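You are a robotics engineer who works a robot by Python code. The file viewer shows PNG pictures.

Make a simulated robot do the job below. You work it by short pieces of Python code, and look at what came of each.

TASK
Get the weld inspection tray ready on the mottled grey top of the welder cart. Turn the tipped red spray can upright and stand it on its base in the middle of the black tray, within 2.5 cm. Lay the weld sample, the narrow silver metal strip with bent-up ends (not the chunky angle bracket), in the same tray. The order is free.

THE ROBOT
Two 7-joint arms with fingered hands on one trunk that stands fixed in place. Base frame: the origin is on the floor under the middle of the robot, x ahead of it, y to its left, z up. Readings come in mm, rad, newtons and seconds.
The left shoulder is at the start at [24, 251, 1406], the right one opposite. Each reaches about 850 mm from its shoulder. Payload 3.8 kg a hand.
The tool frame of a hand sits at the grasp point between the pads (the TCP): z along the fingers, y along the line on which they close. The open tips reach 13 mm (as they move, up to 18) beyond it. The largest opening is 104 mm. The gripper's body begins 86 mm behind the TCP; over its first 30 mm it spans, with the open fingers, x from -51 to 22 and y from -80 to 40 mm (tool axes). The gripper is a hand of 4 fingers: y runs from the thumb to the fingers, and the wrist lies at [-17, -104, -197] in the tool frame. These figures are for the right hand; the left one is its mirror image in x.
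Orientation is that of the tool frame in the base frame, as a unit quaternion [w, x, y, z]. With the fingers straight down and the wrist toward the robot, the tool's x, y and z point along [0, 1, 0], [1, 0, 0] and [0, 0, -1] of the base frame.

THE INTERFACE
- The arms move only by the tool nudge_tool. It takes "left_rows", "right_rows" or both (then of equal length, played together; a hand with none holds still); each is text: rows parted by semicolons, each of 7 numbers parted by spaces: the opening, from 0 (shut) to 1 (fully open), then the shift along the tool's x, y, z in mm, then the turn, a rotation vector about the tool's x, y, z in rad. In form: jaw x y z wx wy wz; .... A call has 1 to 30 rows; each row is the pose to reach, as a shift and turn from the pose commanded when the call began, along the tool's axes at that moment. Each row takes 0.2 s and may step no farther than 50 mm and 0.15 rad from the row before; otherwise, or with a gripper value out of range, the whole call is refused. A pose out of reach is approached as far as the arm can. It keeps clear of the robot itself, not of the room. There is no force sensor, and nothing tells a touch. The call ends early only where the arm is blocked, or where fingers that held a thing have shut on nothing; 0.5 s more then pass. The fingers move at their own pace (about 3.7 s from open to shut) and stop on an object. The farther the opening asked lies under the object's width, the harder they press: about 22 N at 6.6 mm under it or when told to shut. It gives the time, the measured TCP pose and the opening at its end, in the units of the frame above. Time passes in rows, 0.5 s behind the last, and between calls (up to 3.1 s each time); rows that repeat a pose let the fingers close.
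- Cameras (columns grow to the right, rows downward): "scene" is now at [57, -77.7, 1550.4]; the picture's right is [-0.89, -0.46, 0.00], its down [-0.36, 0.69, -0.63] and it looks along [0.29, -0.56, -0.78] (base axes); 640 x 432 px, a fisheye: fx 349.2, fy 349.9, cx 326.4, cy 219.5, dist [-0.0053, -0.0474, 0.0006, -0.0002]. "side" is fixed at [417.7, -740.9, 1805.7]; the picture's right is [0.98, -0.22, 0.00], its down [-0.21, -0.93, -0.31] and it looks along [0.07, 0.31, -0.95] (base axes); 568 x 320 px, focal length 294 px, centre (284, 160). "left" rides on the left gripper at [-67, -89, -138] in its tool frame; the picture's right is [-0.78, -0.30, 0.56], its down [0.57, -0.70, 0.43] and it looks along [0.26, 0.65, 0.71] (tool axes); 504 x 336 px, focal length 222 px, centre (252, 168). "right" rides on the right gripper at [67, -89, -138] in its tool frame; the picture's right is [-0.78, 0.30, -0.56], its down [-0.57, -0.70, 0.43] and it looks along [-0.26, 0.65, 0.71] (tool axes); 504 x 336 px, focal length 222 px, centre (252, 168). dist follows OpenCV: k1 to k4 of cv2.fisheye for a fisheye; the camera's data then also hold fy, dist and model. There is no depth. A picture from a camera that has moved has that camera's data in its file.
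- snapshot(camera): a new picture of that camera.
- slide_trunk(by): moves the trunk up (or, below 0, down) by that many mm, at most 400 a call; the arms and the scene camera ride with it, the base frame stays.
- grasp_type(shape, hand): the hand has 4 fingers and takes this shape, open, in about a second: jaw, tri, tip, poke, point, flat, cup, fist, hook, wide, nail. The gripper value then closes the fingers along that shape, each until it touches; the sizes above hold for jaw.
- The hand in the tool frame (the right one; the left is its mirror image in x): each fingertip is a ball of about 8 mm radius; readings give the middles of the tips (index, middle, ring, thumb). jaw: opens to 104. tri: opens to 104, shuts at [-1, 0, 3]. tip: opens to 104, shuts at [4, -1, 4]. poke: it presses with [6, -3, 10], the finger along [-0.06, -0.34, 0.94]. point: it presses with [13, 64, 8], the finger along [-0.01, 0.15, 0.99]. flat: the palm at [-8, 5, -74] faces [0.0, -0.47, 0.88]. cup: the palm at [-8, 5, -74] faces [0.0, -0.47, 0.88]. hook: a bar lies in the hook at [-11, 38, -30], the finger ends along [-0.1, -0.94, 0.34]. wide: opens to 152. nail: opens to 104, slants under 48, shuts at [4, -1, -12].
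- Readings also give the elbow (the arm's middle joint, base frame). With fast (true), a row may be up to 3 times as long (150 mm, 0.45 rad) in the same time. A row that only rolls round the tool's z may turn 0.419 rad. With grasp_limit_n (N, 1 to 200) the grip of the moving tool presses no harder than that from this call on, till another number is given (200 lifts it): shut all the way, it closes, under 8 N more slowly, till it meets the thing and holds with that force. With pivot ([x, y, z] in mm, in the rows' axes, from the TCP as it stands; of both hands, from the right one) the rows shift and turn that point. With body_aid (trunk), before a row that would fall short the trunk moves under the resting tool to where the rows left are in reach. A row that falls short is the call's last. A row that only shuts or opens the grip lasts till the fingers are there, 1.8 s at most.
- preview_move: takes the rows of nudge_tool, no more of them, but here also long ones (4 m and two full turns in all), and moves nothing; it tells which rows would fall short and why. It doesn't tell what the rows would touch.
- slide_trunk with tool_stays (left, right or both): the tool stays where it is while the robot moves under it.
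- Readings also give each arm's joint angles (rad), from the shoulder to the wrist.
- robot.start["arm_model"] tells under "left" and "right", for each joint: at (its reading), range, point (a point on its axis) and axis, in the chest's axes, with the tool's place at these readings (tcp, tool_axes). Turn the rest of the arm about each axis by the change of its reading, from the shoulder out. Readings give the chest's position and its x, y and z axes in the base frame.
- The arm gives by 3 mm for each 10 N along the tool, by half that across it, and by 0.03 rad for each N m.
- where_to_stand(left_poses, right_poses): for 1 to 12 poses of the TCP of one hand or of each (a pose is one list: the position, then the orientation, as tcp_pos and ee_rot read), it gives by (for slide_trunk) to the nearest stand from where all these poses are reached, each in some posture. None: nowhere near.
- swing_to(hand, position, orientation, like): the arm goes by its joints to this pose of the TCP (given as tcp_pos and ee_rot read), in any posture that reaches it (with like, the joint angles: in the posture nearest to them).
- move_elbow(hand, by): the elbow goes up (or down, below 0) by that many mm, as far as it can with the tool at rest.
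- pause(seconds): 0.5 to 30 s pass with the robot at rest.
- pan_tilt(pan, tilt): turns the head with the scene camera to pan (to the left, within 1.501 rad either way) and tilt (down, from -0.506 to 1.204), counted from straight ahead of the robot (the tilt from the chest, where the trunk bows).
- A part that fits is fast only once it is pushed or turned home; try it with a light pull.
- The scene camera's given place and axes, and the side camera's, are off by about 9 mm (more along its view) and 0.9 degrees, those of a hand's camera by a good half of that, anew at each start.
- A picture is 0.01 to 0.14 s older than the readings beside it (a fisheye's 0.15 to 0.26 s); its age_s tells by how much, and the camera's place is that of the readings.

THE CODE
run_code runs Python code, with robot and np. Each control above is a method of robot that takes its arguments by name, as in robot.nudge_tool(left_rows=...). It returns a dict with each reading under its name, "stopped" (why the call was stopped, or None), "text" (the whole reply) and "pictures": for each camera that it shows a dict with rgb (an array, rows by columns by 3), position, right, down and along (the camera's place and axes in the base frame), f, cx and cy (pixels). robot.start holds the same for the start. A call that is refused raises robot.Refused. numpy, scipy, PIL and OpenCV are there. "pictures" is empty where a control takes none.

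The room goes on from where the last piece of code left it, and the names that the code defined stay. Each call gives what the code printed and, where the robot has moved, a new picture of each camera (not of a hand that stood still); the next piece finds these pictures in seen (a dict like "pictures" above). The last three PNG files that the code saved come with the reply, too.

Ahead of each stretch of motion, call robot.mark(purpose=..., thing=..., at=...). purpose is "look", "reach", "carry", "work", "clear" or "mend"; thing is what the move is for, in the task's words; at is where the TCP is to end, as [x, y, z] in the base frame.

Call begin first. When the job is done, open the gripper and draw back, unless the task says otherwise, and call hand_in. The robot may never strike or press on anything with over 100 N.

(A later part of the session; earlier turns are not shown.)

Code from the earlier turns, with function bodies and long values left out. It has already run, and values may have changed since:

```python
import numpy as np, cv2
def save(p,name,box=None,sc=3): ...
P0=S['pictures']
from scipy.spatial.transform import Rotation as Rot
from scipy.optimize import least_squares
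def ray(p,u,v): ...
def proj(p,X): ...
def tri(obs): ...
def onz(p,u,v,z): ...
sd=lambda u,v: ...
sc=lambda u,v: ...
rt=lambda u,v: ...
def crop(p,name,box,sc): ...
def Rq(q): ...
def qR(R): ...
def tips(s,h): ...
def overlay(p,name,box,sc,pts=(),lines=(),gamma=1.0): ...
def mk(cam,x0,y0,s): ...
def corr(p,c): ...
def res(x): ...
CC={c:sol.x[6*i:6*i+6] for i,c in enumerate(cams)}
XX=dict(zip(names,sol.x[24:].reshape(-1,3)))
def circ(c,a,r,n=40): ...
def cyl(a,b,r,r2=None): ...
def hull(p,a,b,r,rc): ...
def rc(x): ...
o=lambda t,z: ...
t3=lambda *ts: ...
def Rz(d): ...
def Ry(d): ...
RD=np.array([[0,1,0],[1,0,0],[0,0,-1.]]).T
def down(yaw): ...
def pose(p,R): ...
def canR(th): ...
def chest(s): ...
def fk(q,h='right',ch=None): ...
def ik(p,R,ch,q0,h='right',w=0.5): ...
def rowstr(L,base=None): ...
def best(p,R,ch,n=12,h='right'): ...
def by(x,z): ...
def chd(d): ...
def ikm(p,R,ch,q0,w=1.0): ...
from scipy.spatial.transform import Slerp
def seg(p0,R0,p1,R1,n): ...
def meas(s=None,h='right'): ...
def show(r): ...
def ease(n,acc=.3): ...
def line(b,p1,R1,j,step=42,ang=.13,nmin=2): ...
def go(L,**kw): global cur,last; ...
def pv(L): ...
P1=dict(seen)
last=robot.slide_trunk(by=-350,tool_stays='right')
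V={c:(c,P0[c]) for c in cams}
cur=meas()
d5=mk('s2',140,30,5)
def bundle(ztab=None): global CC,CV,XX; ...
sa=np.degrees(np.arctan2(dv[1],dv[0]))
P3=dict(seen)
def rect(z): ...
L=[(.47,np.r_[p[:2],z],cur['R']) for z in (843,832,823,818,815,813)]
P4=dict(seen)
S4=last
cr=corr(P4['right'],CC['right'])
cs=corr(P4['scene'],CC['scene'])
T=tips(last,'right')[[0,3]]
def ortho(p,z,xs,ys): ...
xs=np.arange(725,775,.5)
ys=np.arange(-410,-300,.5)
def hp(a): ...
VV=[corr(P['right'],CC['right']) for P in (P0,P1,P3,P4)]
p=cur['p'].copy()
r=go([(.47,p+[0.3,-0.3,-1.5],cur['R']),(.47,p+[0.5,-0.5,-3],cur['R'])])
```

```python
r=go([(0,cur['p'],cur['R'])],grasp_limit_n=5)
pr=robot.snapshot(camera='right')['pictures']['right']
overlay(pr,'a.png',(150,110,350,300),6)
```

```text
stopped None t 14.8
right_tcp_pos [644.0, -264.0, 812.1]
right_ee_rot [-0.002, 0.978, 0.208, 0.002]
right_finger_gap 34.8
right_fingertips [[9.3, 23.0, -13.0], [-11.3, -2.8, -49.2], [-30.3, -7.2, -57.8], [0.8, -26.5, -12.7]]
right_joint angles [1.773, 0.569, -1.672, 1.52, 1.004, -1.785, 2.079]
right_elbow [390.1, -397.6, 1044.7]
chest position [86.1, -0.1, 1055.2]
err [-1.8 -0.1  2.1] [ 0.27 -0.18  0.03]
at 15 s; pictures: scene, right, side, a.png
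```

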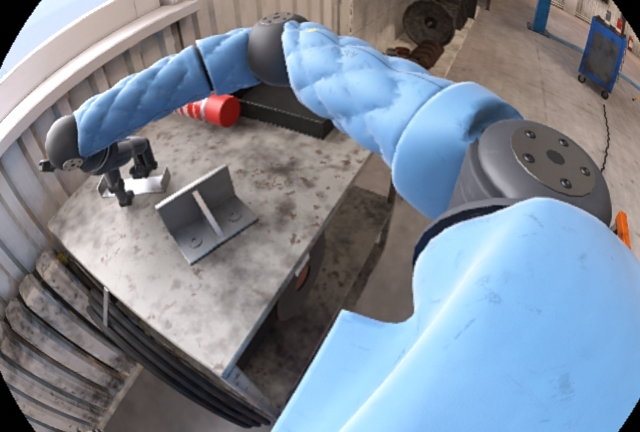

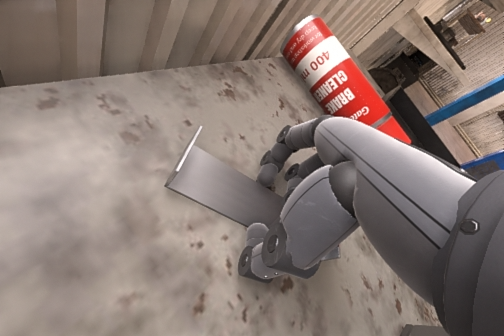

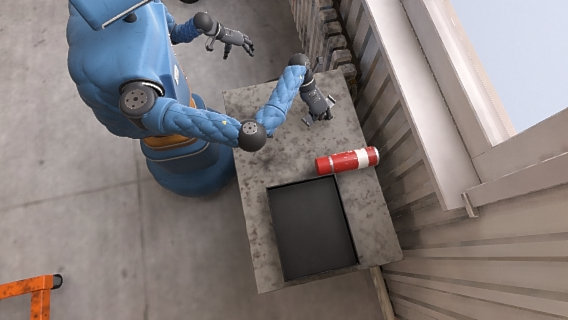

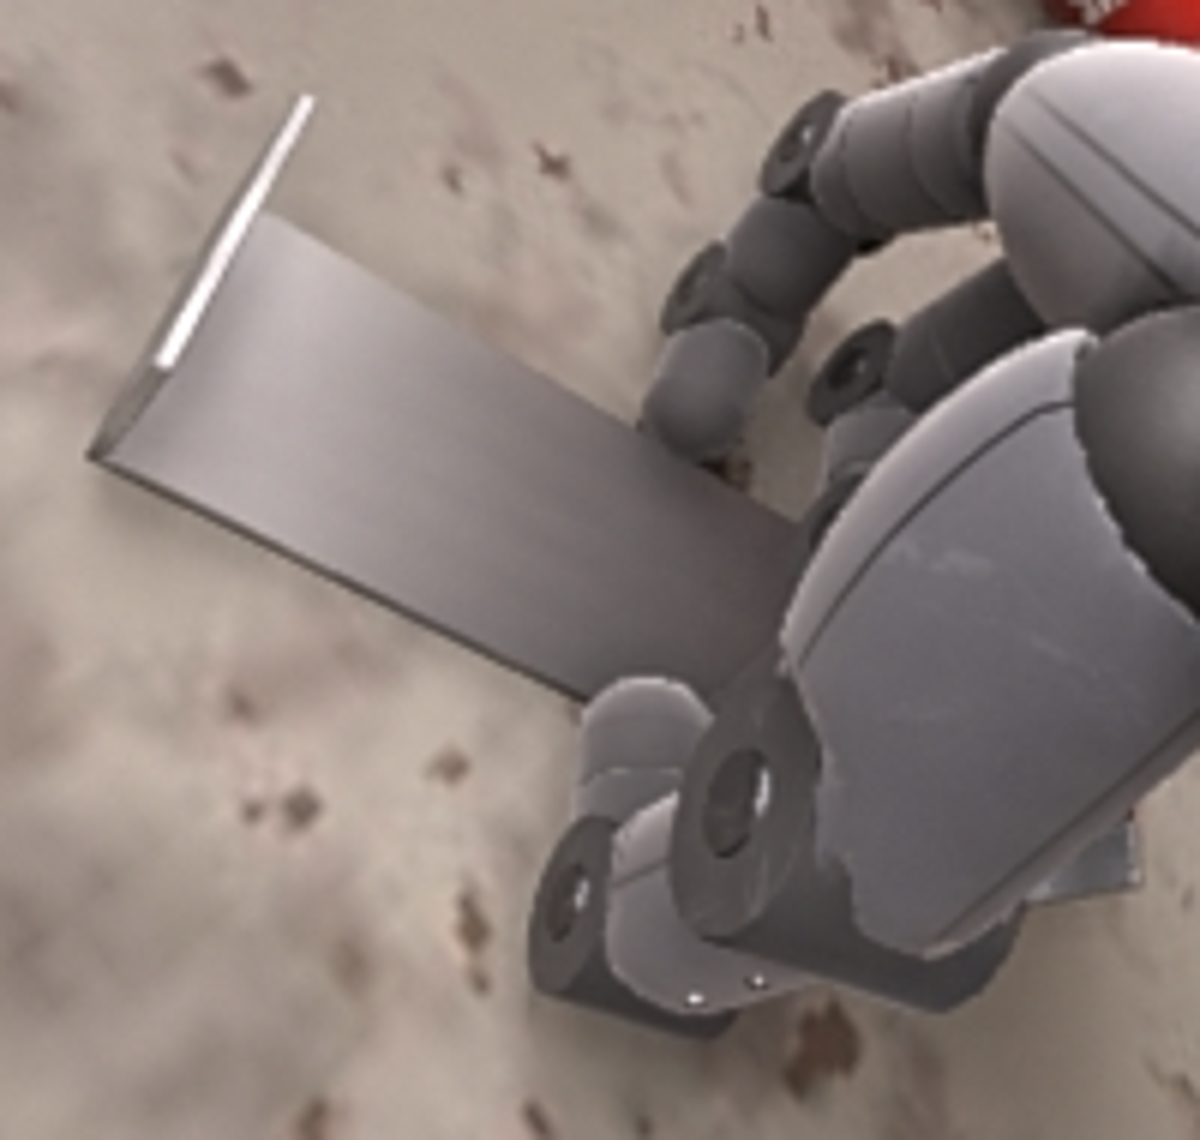

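```python
robot.mark(purpose='carry',thing='weld sample',at=[514,-570,818])
p=cur['p'].copy()
r=go([(0,p+[0,0,z],cur['R']) for z in (4,10,18,26,34)])
pr=robot.snapshot(camera='right')['pictures']['right']
overlay(pr,'a.png',(150,110,350,300),6)
overlay(robot.snapshot(camera='scene')['pictures']['scene'],'b.png',(80,120,190,220),10,gamma=.7);
```

```text
stopped None t 16.2
right_tcp_pos [644.8, -264.2, 842.5]
right_ee_rot [-0.001, 0.978, 0.207, 0.0]
right_finger_gap 33.8
right_fingertips [[9.3, 23.0, -13.0], [-11.3, -2.6, -55.0], [-30.4, -7.0, -61.6], [0.0, -26.1, -13.2]]
right_joint angles [1.827, 0.572, -1.658, 1.527, 1.042, -1.826, 2.051]
right_elbow [386.6, -402.5, 1059.8]
chest position [86.1, -0.6, 1055.7]
err [-1.  -0.3 -1.5] [ 0.11  0.02 -0.08]
at 16 s; pictures: scene, right, side, a.png, b.png
```

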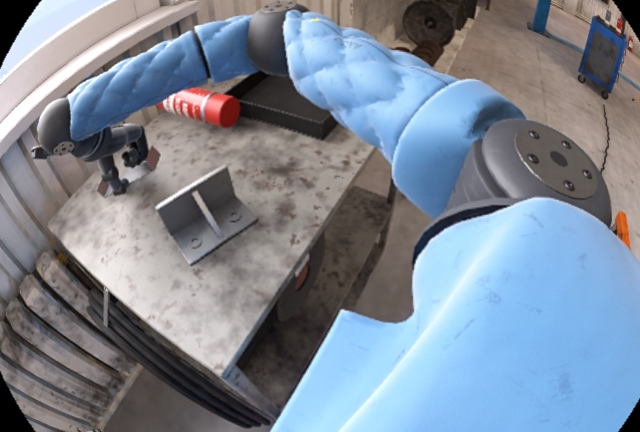

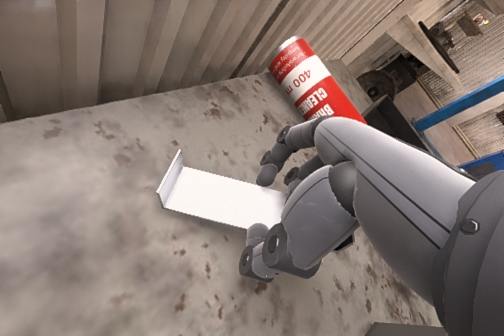

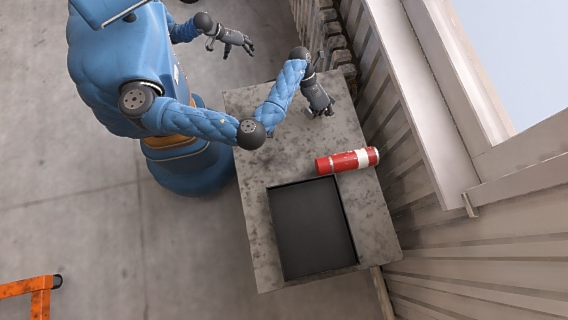

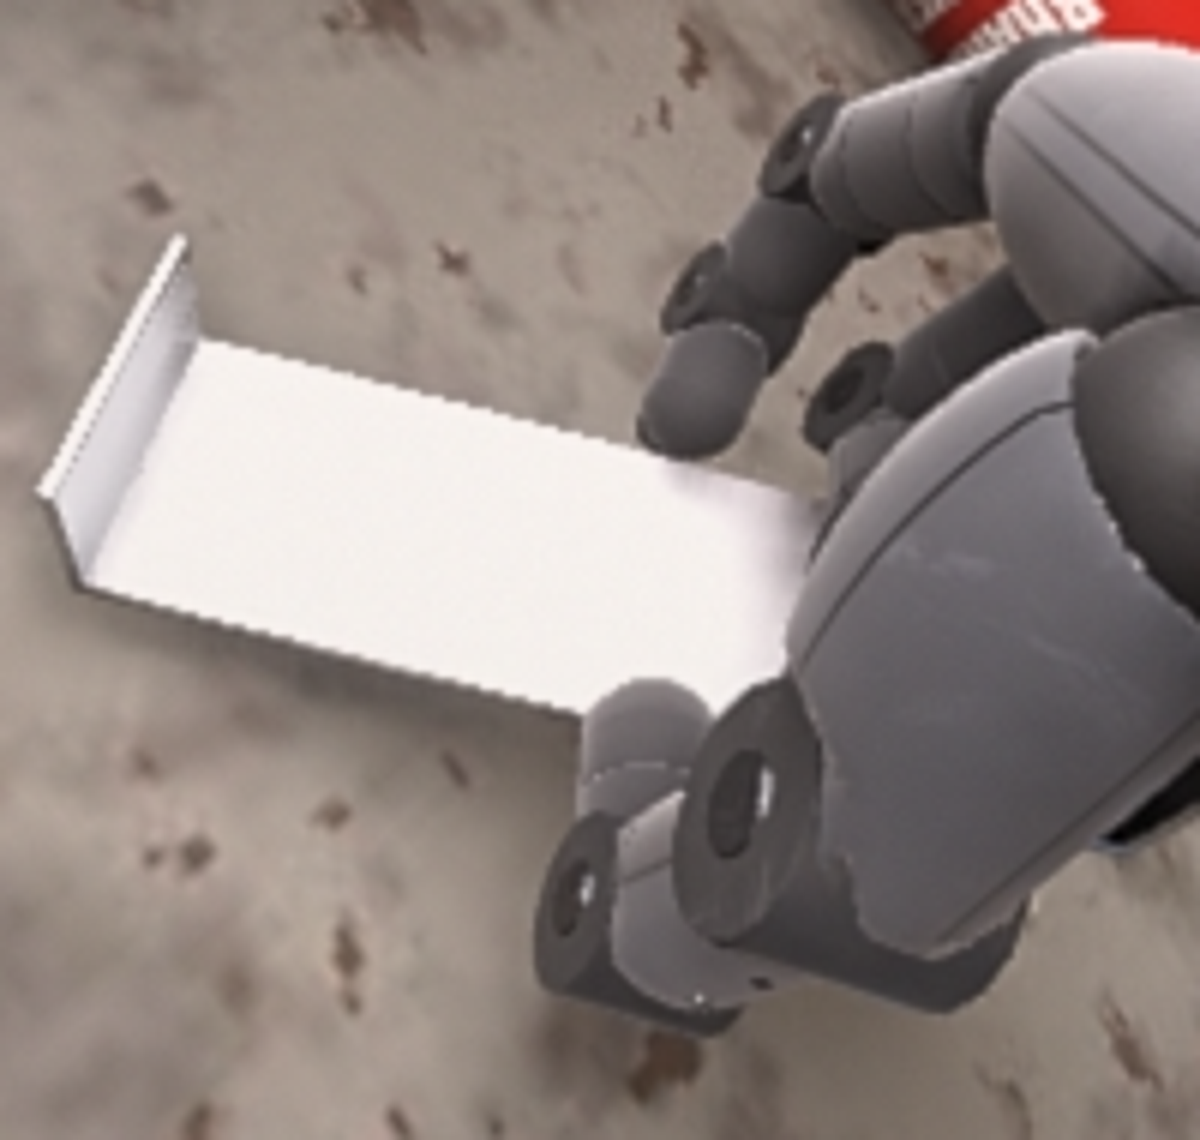

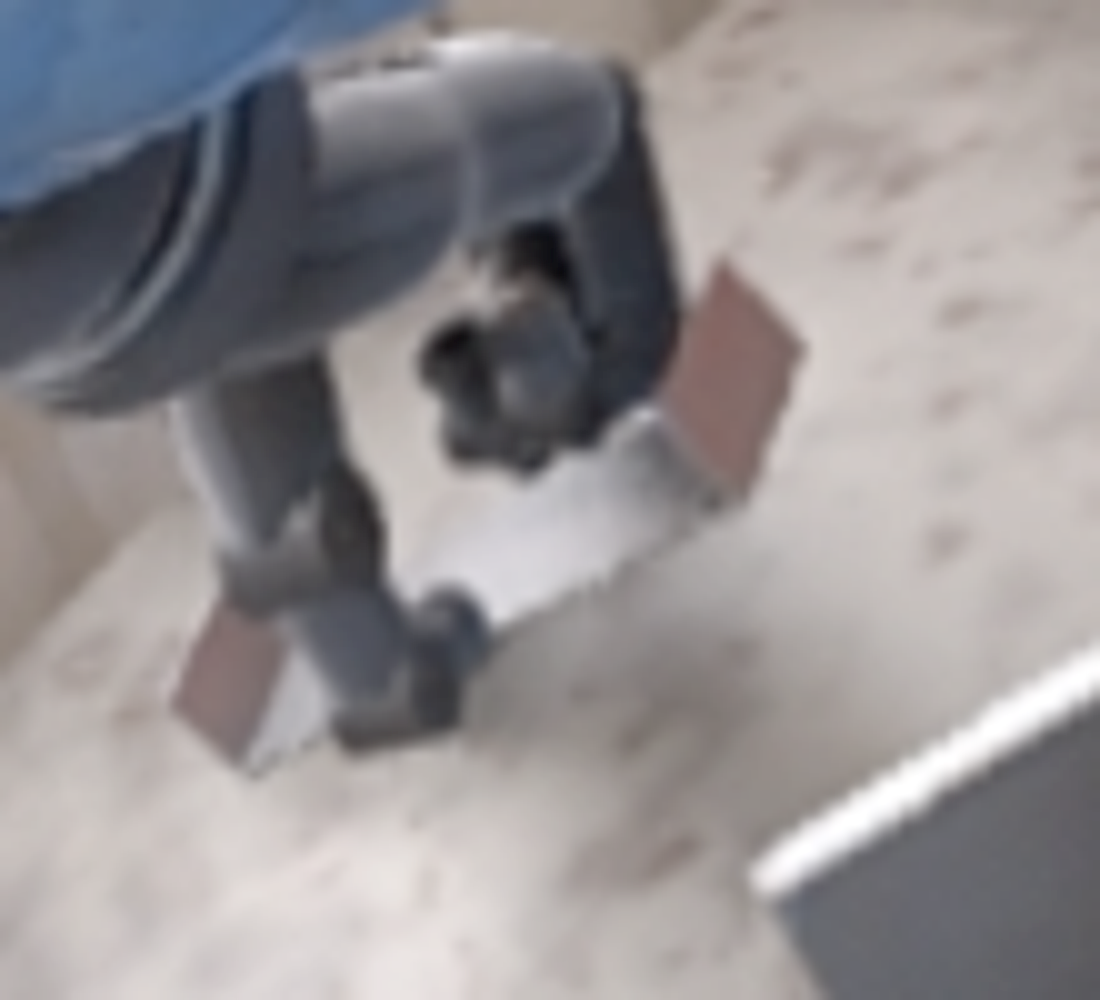

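```python
P5={'right':pr,'scene':robot.snapshot(camera='scene')['pictures']['scene']};S5=last
Lh,Wh,Ht=69.7,19.7,24.3
M={'FL':[Lh-1,Wh,Ht],'FR':[Lh-1,-Wh,Ht],'FLo':[Lh,Wh,0],'FLi':[Lh-2,Wh,2],'FRi':[Lh-2,-Wh,2],'NL':[-Lh,Wh,Ht],'NR':[-Lh,-Wh,Ht],'NLo':[-Lh,Wh,0],'NRo':[-Lh,-Wh,0]}
def fitstrip(obs,x0,edges=()):
    def f(x):
        R=Rot.from_euler('ZYX',x[3:],degrees=True).as_matrix();r=[]
        for n,p,(c,u,v),w in obs: r+=list(w*(proj(p,x[:3]+R@M[n])[0]-[u,v]))
        for sgn,p,(c,u,v) in edges:
            a,b=proj(p,[x[:3]+R@[Lh,sgn*Wh,2],x[:3]+R@[0,sgn*Wh,2]]);d=(b-a)/np.linalg.norm(b-a);r.append(d[0]*(v-a[1])-d[1]*(u-a[0]))
        return r
    s=least_squares(f,x0);print(s.x.round(1),np.round(s.fun,1));return s.x
e6=mk('r',150,110,6);f10=mk('s',80,120,10)
cr=corr(P5['right'],CC['right']);cs=corr(P5['scene'],CC['scene'])
x=fitstrip([('FL',cr,e6(45,492),1),('FR',cr,e6(180,236),1),('FLo',cr,e6(76,591),1),('FRi',cr,e6(201,340),1),('NR',cs,f10(722,262),1),('NRo',cs,f10(806,345),1),('NLo',cs,f10(745,500),1),('NL',cs,f10(655,410),1),('FL',cs,f10(170,708),1),('FLo',cs,f10(250,780),1)],[650,-260,845,30,25,0],[(1,cr,e6(580,712)),(-1,cr,e6(630,447)),(-1,cr,e6(800,496))])
R=Rot.from_euler('ZYX',x[3:],degrees=True).as_matrix();print('far',x[:3]+R@[Lh,Wh,0],x[:3]+R@[Lh,-Wh,0])
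print('tips in strip frame',(tips(last,'right')-x[:3])@R)
overlay(pr,'a.png',(225,145,315,260),11,gamma=.8);
```

```text
[ 650.7 -263.8  841.4   32.1   22.    -2.1] [ 0.4  0.9  0.2  0.2 -1.4 -1.8 -0.5 -1.1 -0.4 -2.3  0.1 -1.5  0.8 -0.5  0.3 -0.7  0.6 -0.5  1.2 -0.  -0.5 -1.6 -1.5]
far [ 694.72730408 -212.90153994  814.67663269] [ 716.12620496 -245.95688598  816.0149672 ]
tips in strip frame [[ -4.59715821 -21.79012604  12.48352296]
 [-35.86511128   5.19893451  46.21223063]
 [-55.28508383  12.29707637  45.75283056]
 [ -6.72391195  28.12142717  13.76951447]]
at 16 s; pictures: a.png
```

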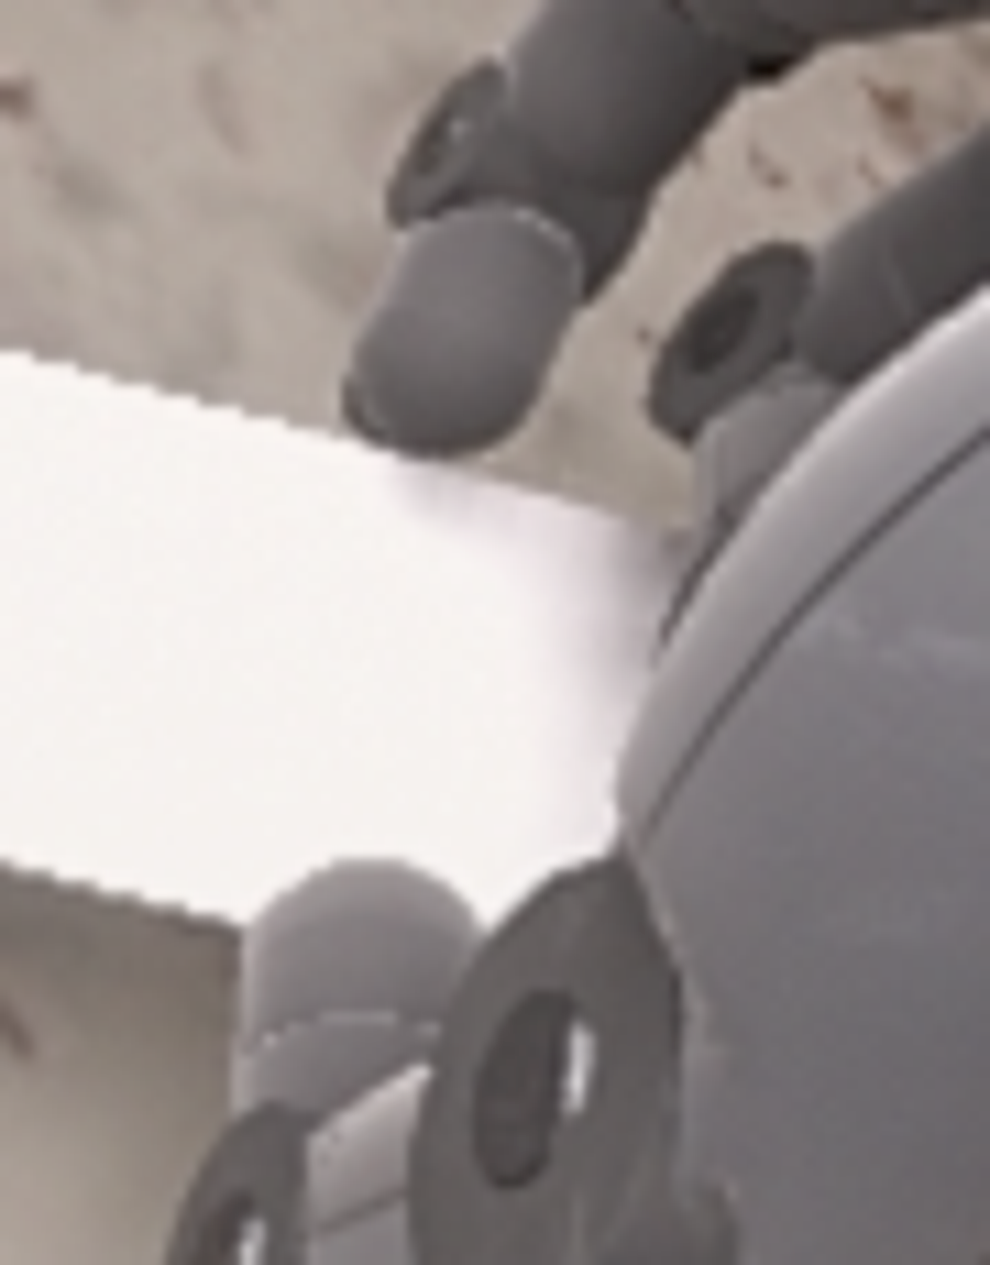

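```python
p=cur['p'].copy()
r=go([(0,p+[0,0,z],cur['R']) for z in (5,12,19,26,32)])
pr=robot.snapshot(camera='right')['pictures']['right']
overlay(pr,'a.png',(150,110,350,300),6)
overlay(robot.snapshot(camera='scene')['pictures']['scene'],'b.png',(80,110,190,210),10,gamma=.7);
```

```text
stopped None t 17.5
right_tcp_pos [644.4, -262.8, 875.3]
right_ee_rot [-0.001, 0.978, 0.208, 0.0]
right_finger_gap 33.8
right_fingertips [[9.3, 23.0, -13.0], [-11.3, -2.6, -55.0], [-30.4, -7.0, -61.6], [0.0, -26.1, -13.2]]
right_joint angles [1.908, 0.569, -1.677, 1.525, 1.103, -1.847, 2.033]
right_elbow [387.3, -400.6, 1081.5]
chest position [86.1, -0.7, 1055.8]
err [-1.4  1.1 -0.7] [0.11 0.02 0.03]
at 18 s; pictures: scene, right, side, a.png, b.png
```

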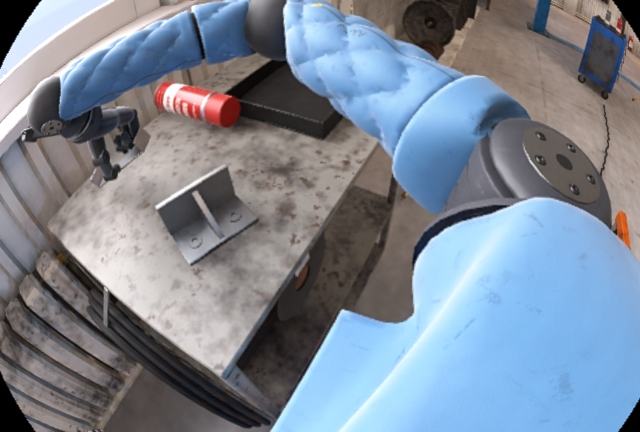

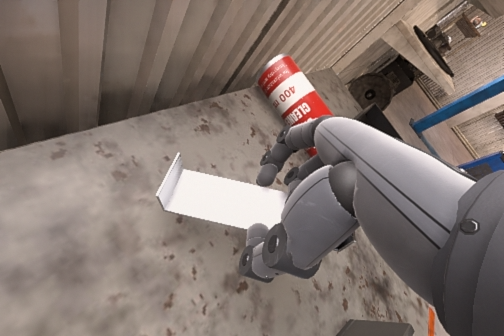

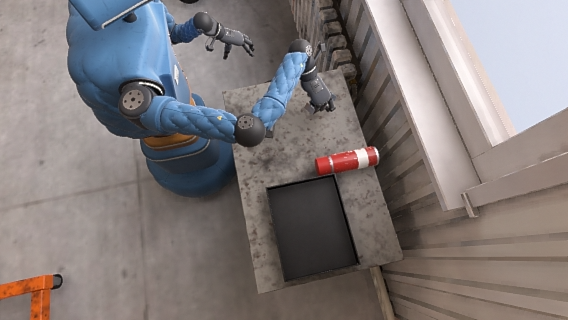

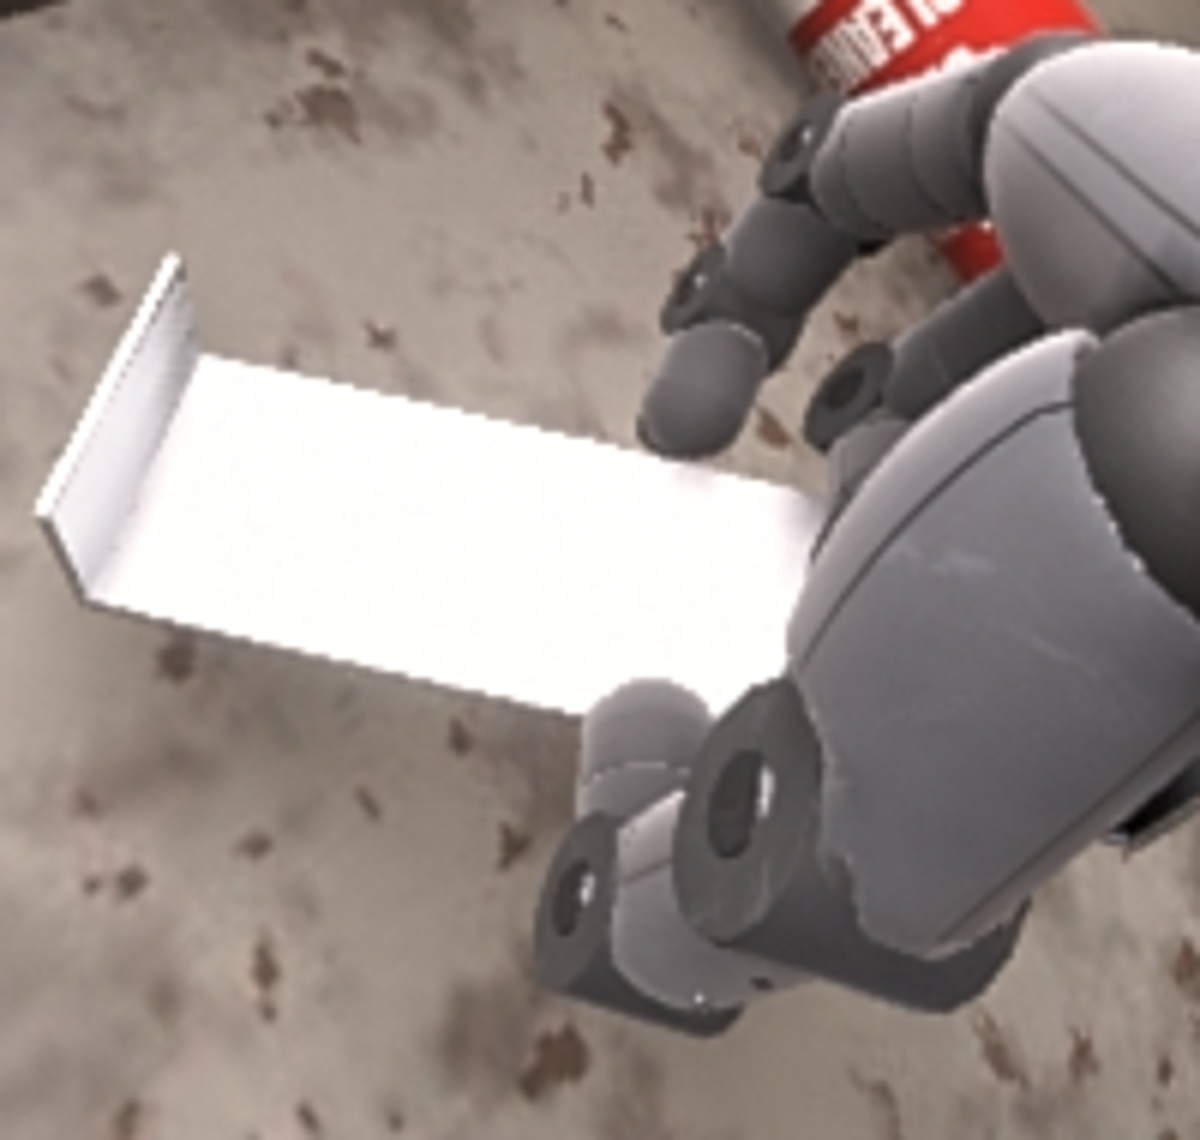

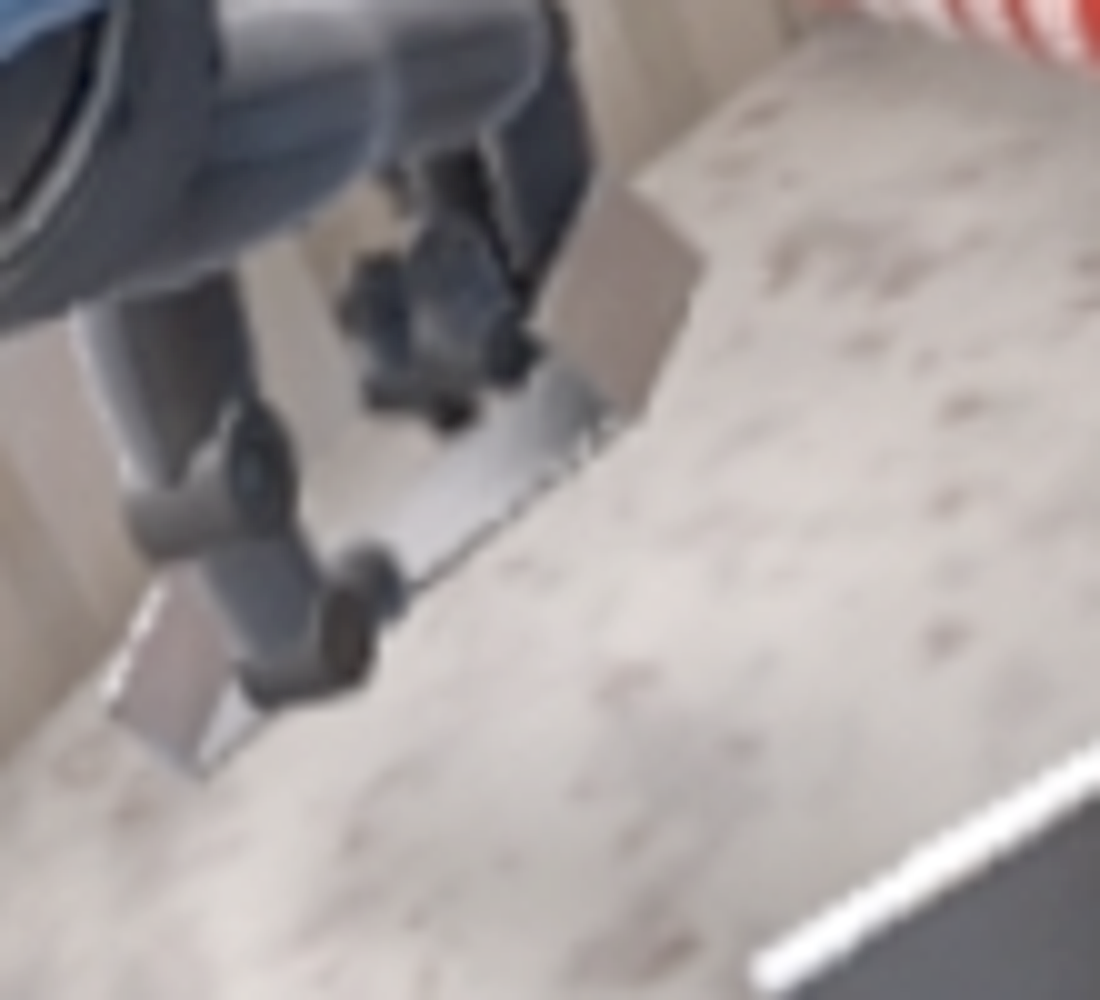

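```python
cr=corr(P4['right'],CC['right']);cs=corr(P4['scene'],CC['scene']);m4=meas(S4)
g7=mk('r',150,110,7);h10=mk('s',80,130,10)
def tool_on_x(p,m,t,x):
    o,d=ray(p,t[1],t[2]);o=m['R'].T@(o-m['p']);d=m['R'].T@d;return (o+d*(x-o[0])/d[0]).round(1)
for nm,a,b in (('thumb IP disc',g7(650,1105),h10(370,735)),('thumb MP disc',g7(855,930),h10(272,570))):
    X,e=tri([(cr,*a[1:]),(cs,*b[1:])]);print(nm,(m4['R'].T@(X-m4['p'])).round(1),e)
for nm,a,x in (('IP c',g7(650,1105),10),('IP outer',g7(615,1222),10),('IP outer far',g7(810,1280),-10),('MP c',g7(855,930),13),('MP outer',g7(825,1088),13),('idx DIP',g7(820,292),20),('idx DIP outer',g7(850,242),20),('idx PIP',g7(950,135),22),('idx PIP outer',g7(985,75),22)):
    print(nm,tool_on_x(cr,m4,a,x))
```

```text
thumb IP disc [ 10.1 -53.1 -23.9] [1.5, 1.5]
thumb MP disc [ 17.1 -47.7 -58.3] [1.4, 1.4]
IP c [ 10.  -52.1 -25.2]
IP outer [ 10.  -61.5 -25.9]
IP outer far [-10.  -57.7 -24.5]
MP c [ 13.  -43.4 -53.1]
MP outer [ 13.  -55.4 -54.6]
idx DIP [ 20.   48.7 -17.5]
idx DIP outer [ 20.   56.3 -20.6]
idx PIP [ 22.   57.7 -42. ]
idx PIP outer [ 22.   66.8 -45.5]
at 18 s; pictures: none, as the robot has not moved
```

```python
from scipy.interpolate import PchipInterpolator,BSpline
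def bez(ctrl,n=400,k=3):
    c=np.array(ctrl,float);k=min(k,len(c)-1);t=np.r_[np.zeros(k),np.linspace(0,1,len(c)-k+1),np.ones(k)]
    return BSpline(t,c,k)(np.linspace(0,1,n))
def timed(Ps,Rs_,Js,step,ang,acc=.25):
    rr=Rot.from_matrix(Rs_);c=np.maximum(np.linalg.norm(np.diff(Ps,axis=0),axis=1)/step,(rr[:-1].inv()*rr[1:]).magnitude()/ang);s=np.r_[0,np.cumsum(c)]
    n=2
    while np.diff(np.r_[0,ease(n,acc)]).max()*s[-1]>1:n+=1
    u=np.interp(ease(n,acc)*s[-1],s,np.arange(len(s)));sl=Slerp(np.arange(len(s)),rr)
    return [(float(np.interp(a,np.arange(len(s)),Js)),np.array([np.interp(a,np.arange(len(s)),Ps[:,i]) for i in range(3)]),sl(a).as_matrix()) for a in u]
o_,d_=ray(CV['s2'],*d5(787,128)[1:]);print('floor',o_+d_*(633-o_[0])/d_[0],o_+d_*(-802-o_[1])/d_[1])
y0=sa-96;Rp=down(-98);tp=np.array([520,-586,0])-Rp@np.array([6,-1.7,0]);print(tp)
c=bez([[*cur['p'],y0],[632,-300,935,y0-3],[570,-440,945,-86],[tp[0]+3,tp[1]+8,945,-98],[tp[0],tp[1],905,-98],[tp[0],tp[1],862,-98]])
L=timed(c[:,:3],[down(a) for a in c[:,3]],np.zeros(len(c)),28,.1)
for j,p,R in L: print(p.round())
pv(L)
robot.mark(purpose='carry',thing='weld sample',at=[float(tp[0]),float(tp[1]),818])
r=go(L)
pr=robot.snapshot(camera='right')['pictures']['right'];psn=robot.snapshot(camera='scene')['pictures']['scene']
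TRAY=[[402,-510.5,855.5],[638,-512.5,855.5],[637.3,-806.6,855.5],[401,-806,855.5],[402,-510.5,855.5]]
def dense(L,n=20): return np.vstack([np.linspace(a,b,n) for a,b in zip(L[:-1],L[1:])])
overlay(corr(pr,CC['right']),'a.png',(0,0,504,336),2.5,lines=[dense(TRAY[:3])[8:]],gamma=.7)
overlay(corr(psn,CC['scene']),'b.png',(200,20,400,150),6,gamma=.6);
```

```text
floor [ 633.         -799.59018655  822.06488721] [ 634.5646037  -802.          820.76500248]
[ 513.82179732 -586.84841711    0.        ]
[ 644. -268.  882.]
[ 641. -275.  891.]
[ 636. -288.  904.]
[ 629. -306.  917.]
[ 619. -329.  928.]
[ 608. -354.  935.]
[ 598. -378.  939.]
[ 587. -403.  941.]
[ 576. -429.  943.]
[ 566. -454.  943.]
[ 556. -479.  944.]
[ 546. -504.  943.]
[ 536. -530.  942.]
[ 526. -554.  936.]
[ 518. -576.  922.]
[ 515. -585.  900.]
[ 514. -586.  882.]
[ 514. -587.  869.]
[ 514. -587.  862.]
every row is in reach
right fingertips at the last pose, as now bent (base frame): [[519.0, -610.0, 873.0], [503.0, -581.0, 916.0], [485.0, -576.0, 923.0], [517.0, -560.0, 874.0]]
stopped stopped in row 8 (right hand): the held thing left the tool; the commanded pose is now the measured one t 19.3
right_tcp_pos [598.1, -378.9, 937.5]
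right_ee_rot [0.0, 0.995, 0.104, 0.001]
right_finger_gap 20.1
right_fingertips [[7.9, 13.8, -12.0], [-11.2, -2.6, -46.5], [-29.8, -7.7, -54.1], [0.9, -19.2, -13.1]]
right_joint angles [2.241, 0.817, -1.95, 1.656, 1.312, -1.843, 2.075]
right_elbow [324.4, -467.0, 1146.2]
chest position [85.6, -1.3, 1055.5]
err [ 84.3 207.9  75.5] [-0.01 -0.11 19.93]
at 19 s; pictures: scene, right, side, a.png, b.png
```

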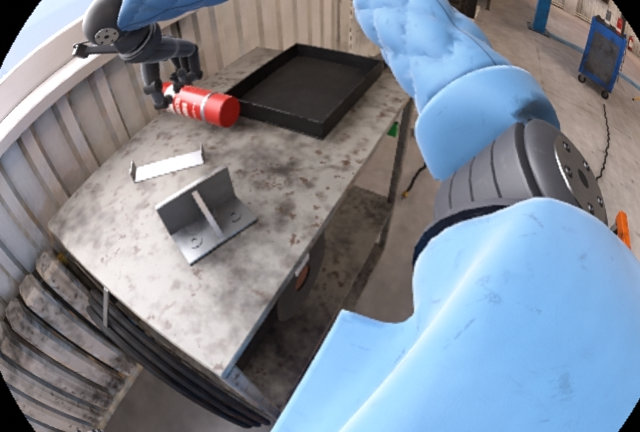

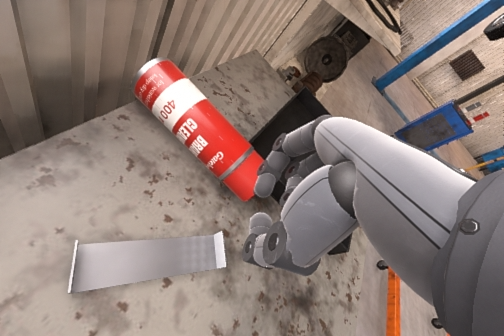

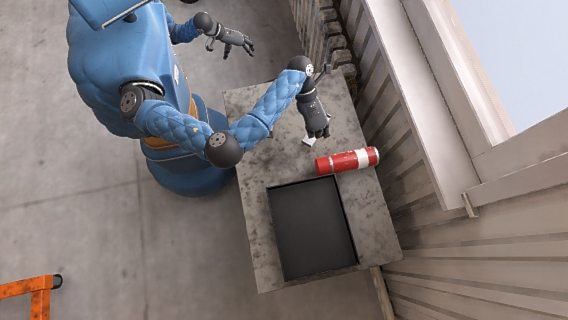

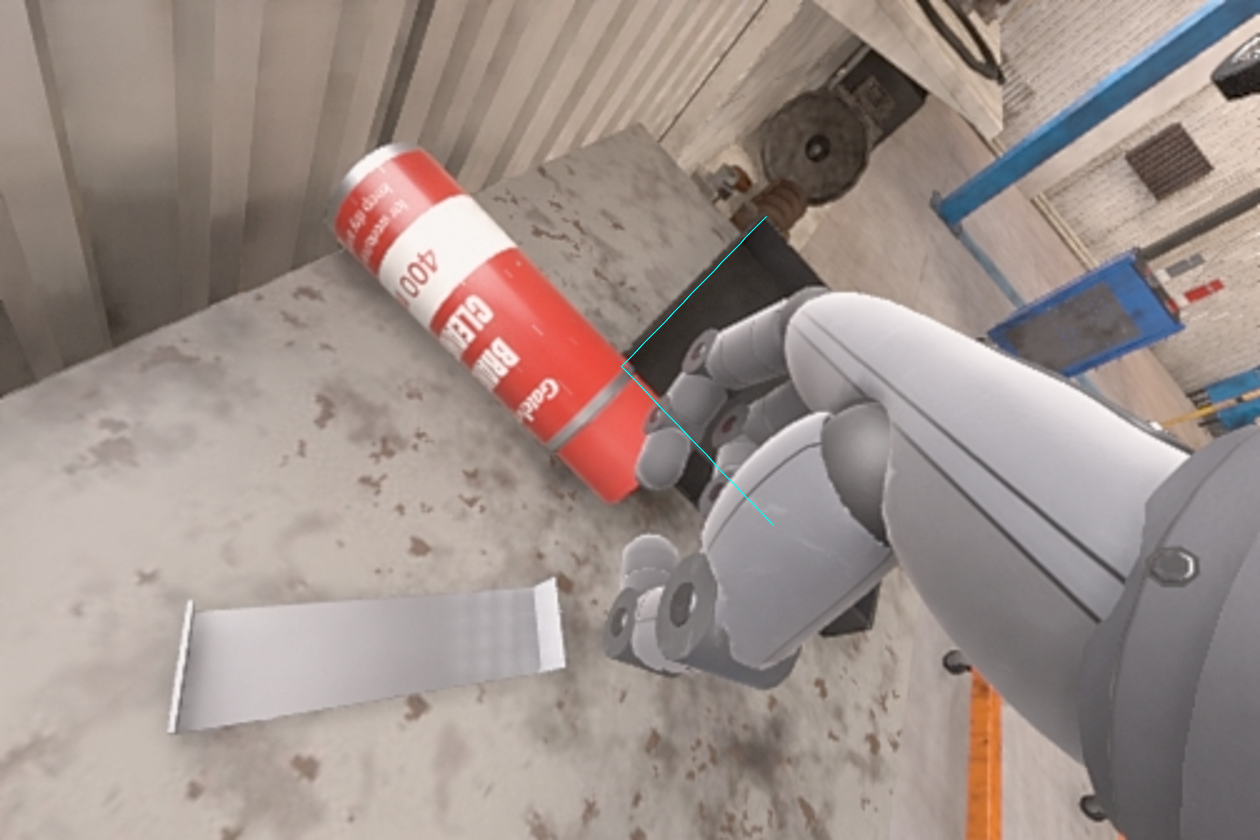

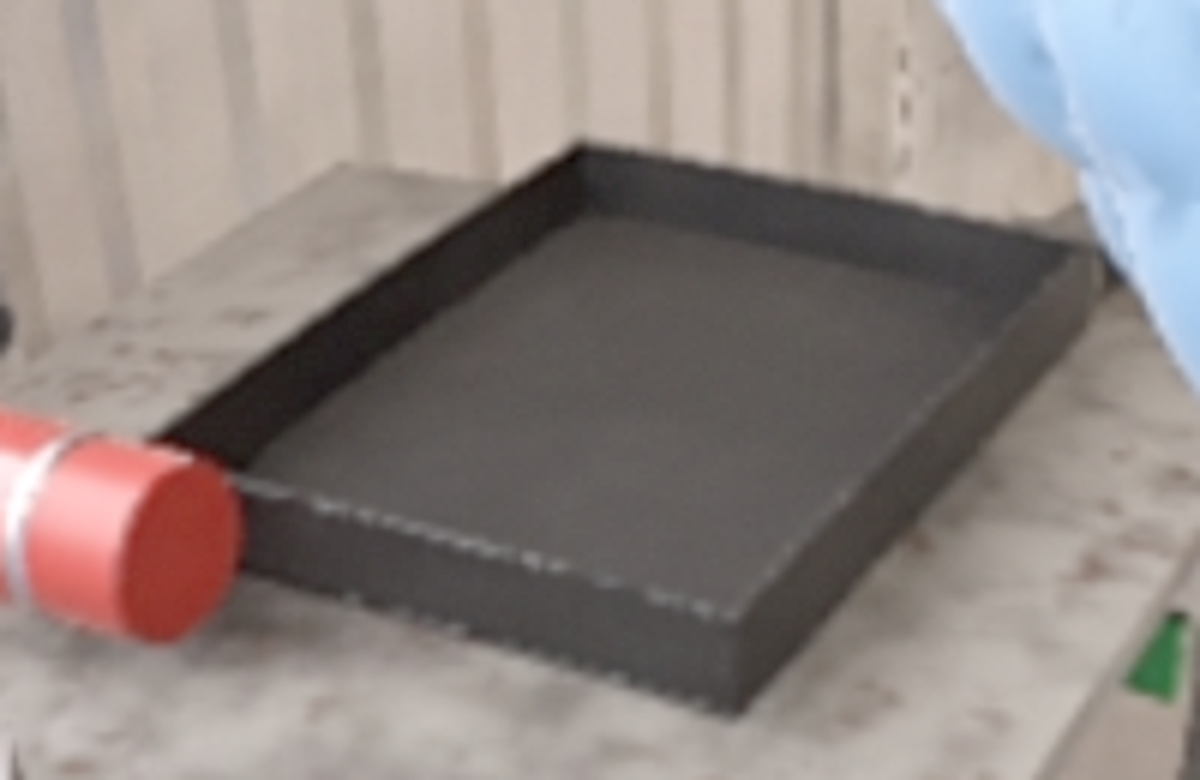

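```python
P6={'right':pr,'scene':psn};S6=last;cur=meas()
cr=corr(pr,CC['right']);cs=corr(psn,CC['scene'])
k25=mk('r',0,0,2.5)
x=fitstrip([('FL',cr,k25(171,733),1),('FR',cr,k25(190,602),1),('NR',cr,k25(555,578),1),('NL',cr,k25(565,667),1)],[610,-310,816,45,0,0],[(1,cr,k25(400,696)),(-1,cr,k25(400,597))])
def striplines(x):
    R=Rot.from_euler('ZYX',x[3:],degrees=True).as_matrix();f=lambda L:dense(x[:3]+np.array(L)@R.T,5)
    return [f([[Lh,Wh,Ht],[Lh,Wh,1],[-Lh,Wh,1],[-Lh,Wh,Ht],[-Lh,-Wh,Ht],[-Lh,-Wh,1],[Lh,-Wh,1],[Lh,-Wh,Ht],[Lh,Wh,Ht]])]
overlay(cr,'a.png',(55,210,245,310),7,lines=striplines(x))
overlay(cs,'b.png',(115,125,265,270),8,lines=striplines(x),pts=[XX[n] for n in ('bTL','bTR','bNL','bNR')]);
```

```text
[ 625.4 -329.7  814.8   45.1   -0.2   -0.4] [-0.1  0.1  0.1 -0.1  0.1  0.1 -0.1 -0.1  0.2 -0.2]
at 19 s; pictures: a.png, b.png
```

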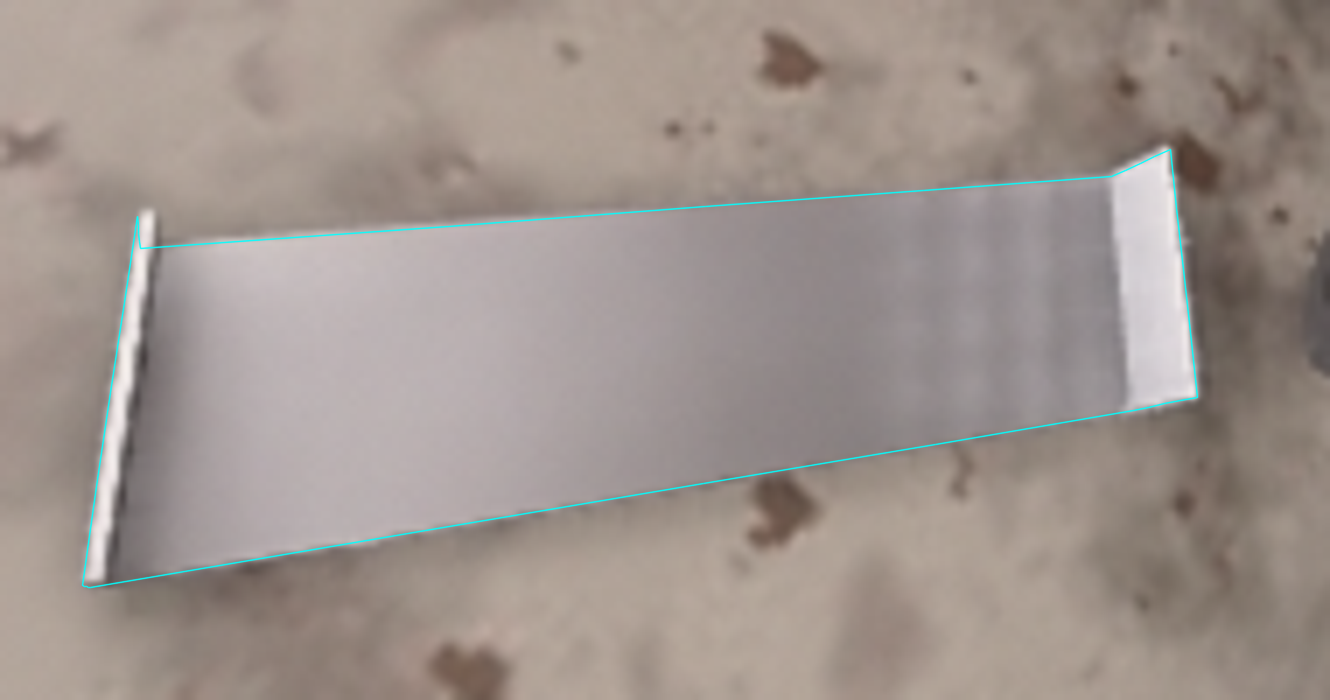

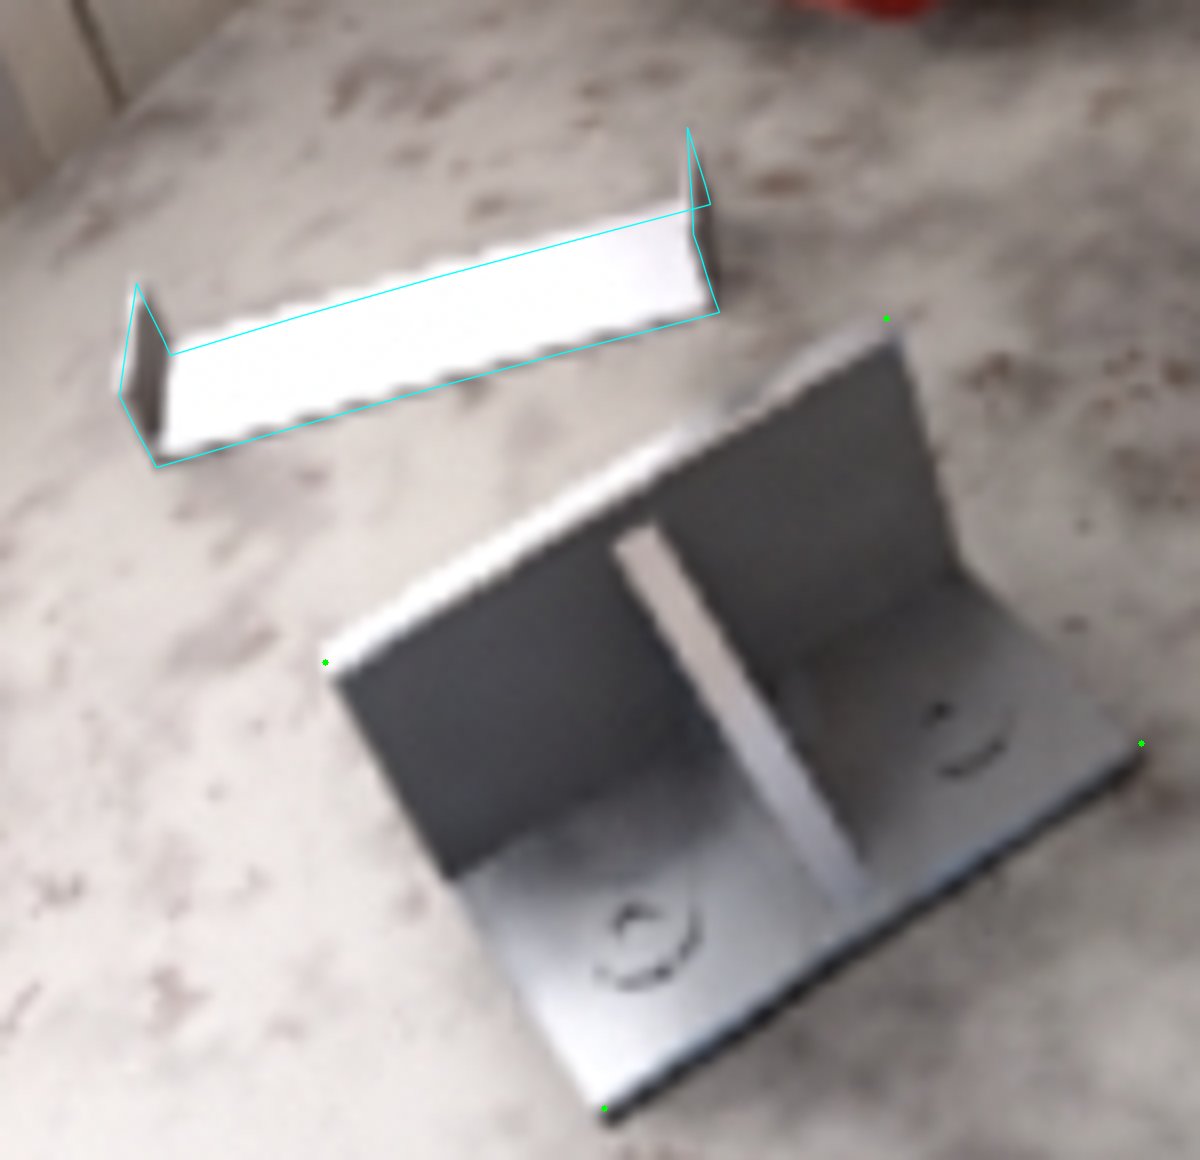

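```python
xs_=x.copy();ya=xs_[3]
tab=xs_[:3]+Rz(ya)@[-(Lh-1),0,0];tab[2]=815
def Rt_(yaw,t): return Rz(yaw)@Ry(-t)@RD
Rg=Rt_(ya,6);pin=np.array([-1.5,0,3.5]);gp=tab+[0,0,14]-Rg@pin;print(gp)
y0=np.degrees(np.arctan2(cur['R'][1,1],cur['R'][0,1]))
c=bez([[*cur['p'],y0,0],[590,-379,937,y0+50,2],[gp[0],gp[1],915,ya-10,5],[gp[0],gp[1],gp[2]+32,ya,6]])
L=timed(c[:,:3],[Rt_(a,b) for a,b in c[:,3:]],np.full(len(c),.17),30,.145,acc=.15);print(len(L));pv(L+[(.17,gp,Rg)])
robot.mark(purpose='mend',thing='weld sample',at=[float(a) for a in gp])
last=robot.grasp_type(shape='tri',hand='right')
r=go(L,grasp_limit_n=200)
def look(box=(150,70,370,300),sc=5,lines=(),pts=(),sbox=(130,100,280,220),slines=None):
    global pr,psn,cr,cs
    pr=robot.snapshot(camera='right')['pictures']['right'];psn=robot.snapshot(camera='scene')['pictures']['scene']
    cr=corr(pr,CC['right']);cs=corr(psn,CC['scene'])
    overlay(cr,'a.png',box,sc,lines=lines,pts=pts,gamma=.8);overlay(cs,'b.png',sbox,1100/(sbox[2]-sbox[0]),lines=lines if slines is None else slines,pts=pts,gamma=.7)
T=tips(last,'right');look(lines=striplines(xs_),pts=T)
print((T-tab)@Rz(ya))
```

```text
[ 575.55690455 -377.53971874  832.48082663]
17
every row is in reach
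right fingertips at the last pose, as now bent (base frame): [[573.0, -367.0, 846.0], [578.0, -390.0, 878.0], [588.0, -406.0, 886.0], [564.0, -386.0, 845.0]]
stopped None t 25.1
right_tcp_pos [574.9, -377.1, 865.7]
right_ee_rot [0.02, 0.382, 0.922, 0.049]
right_finger_gap 17.7
right_fingertips [[7.8, 17.4, 4.3], [-10.4, 16.7, 4.4], [-29.8, -7.7, -54.1], [0.8, -18.3, 3.8]]
right_joint angles [2.005, 1.316, -1.838, 1.696, 1.997, -0.838, -0.571]
right_elbow [208.0, -555.0, 1070.5]
chest position [85.1, -1.3, 1055.8]
err [-0.7  0.4  1.2] [ 0.07 -0.03 -0.11]
[[ 17.25351044  10.04413493  48.26871744]
 [ 16.53429667  -8.1544645   48.08511367]
 [-13.95187655 -27.52896173 103.66561475]
 [-18.31204998   3.11183785  44.9863144 ]]
at 25 s; pictures: scene, right, side, a.png, b.png
```

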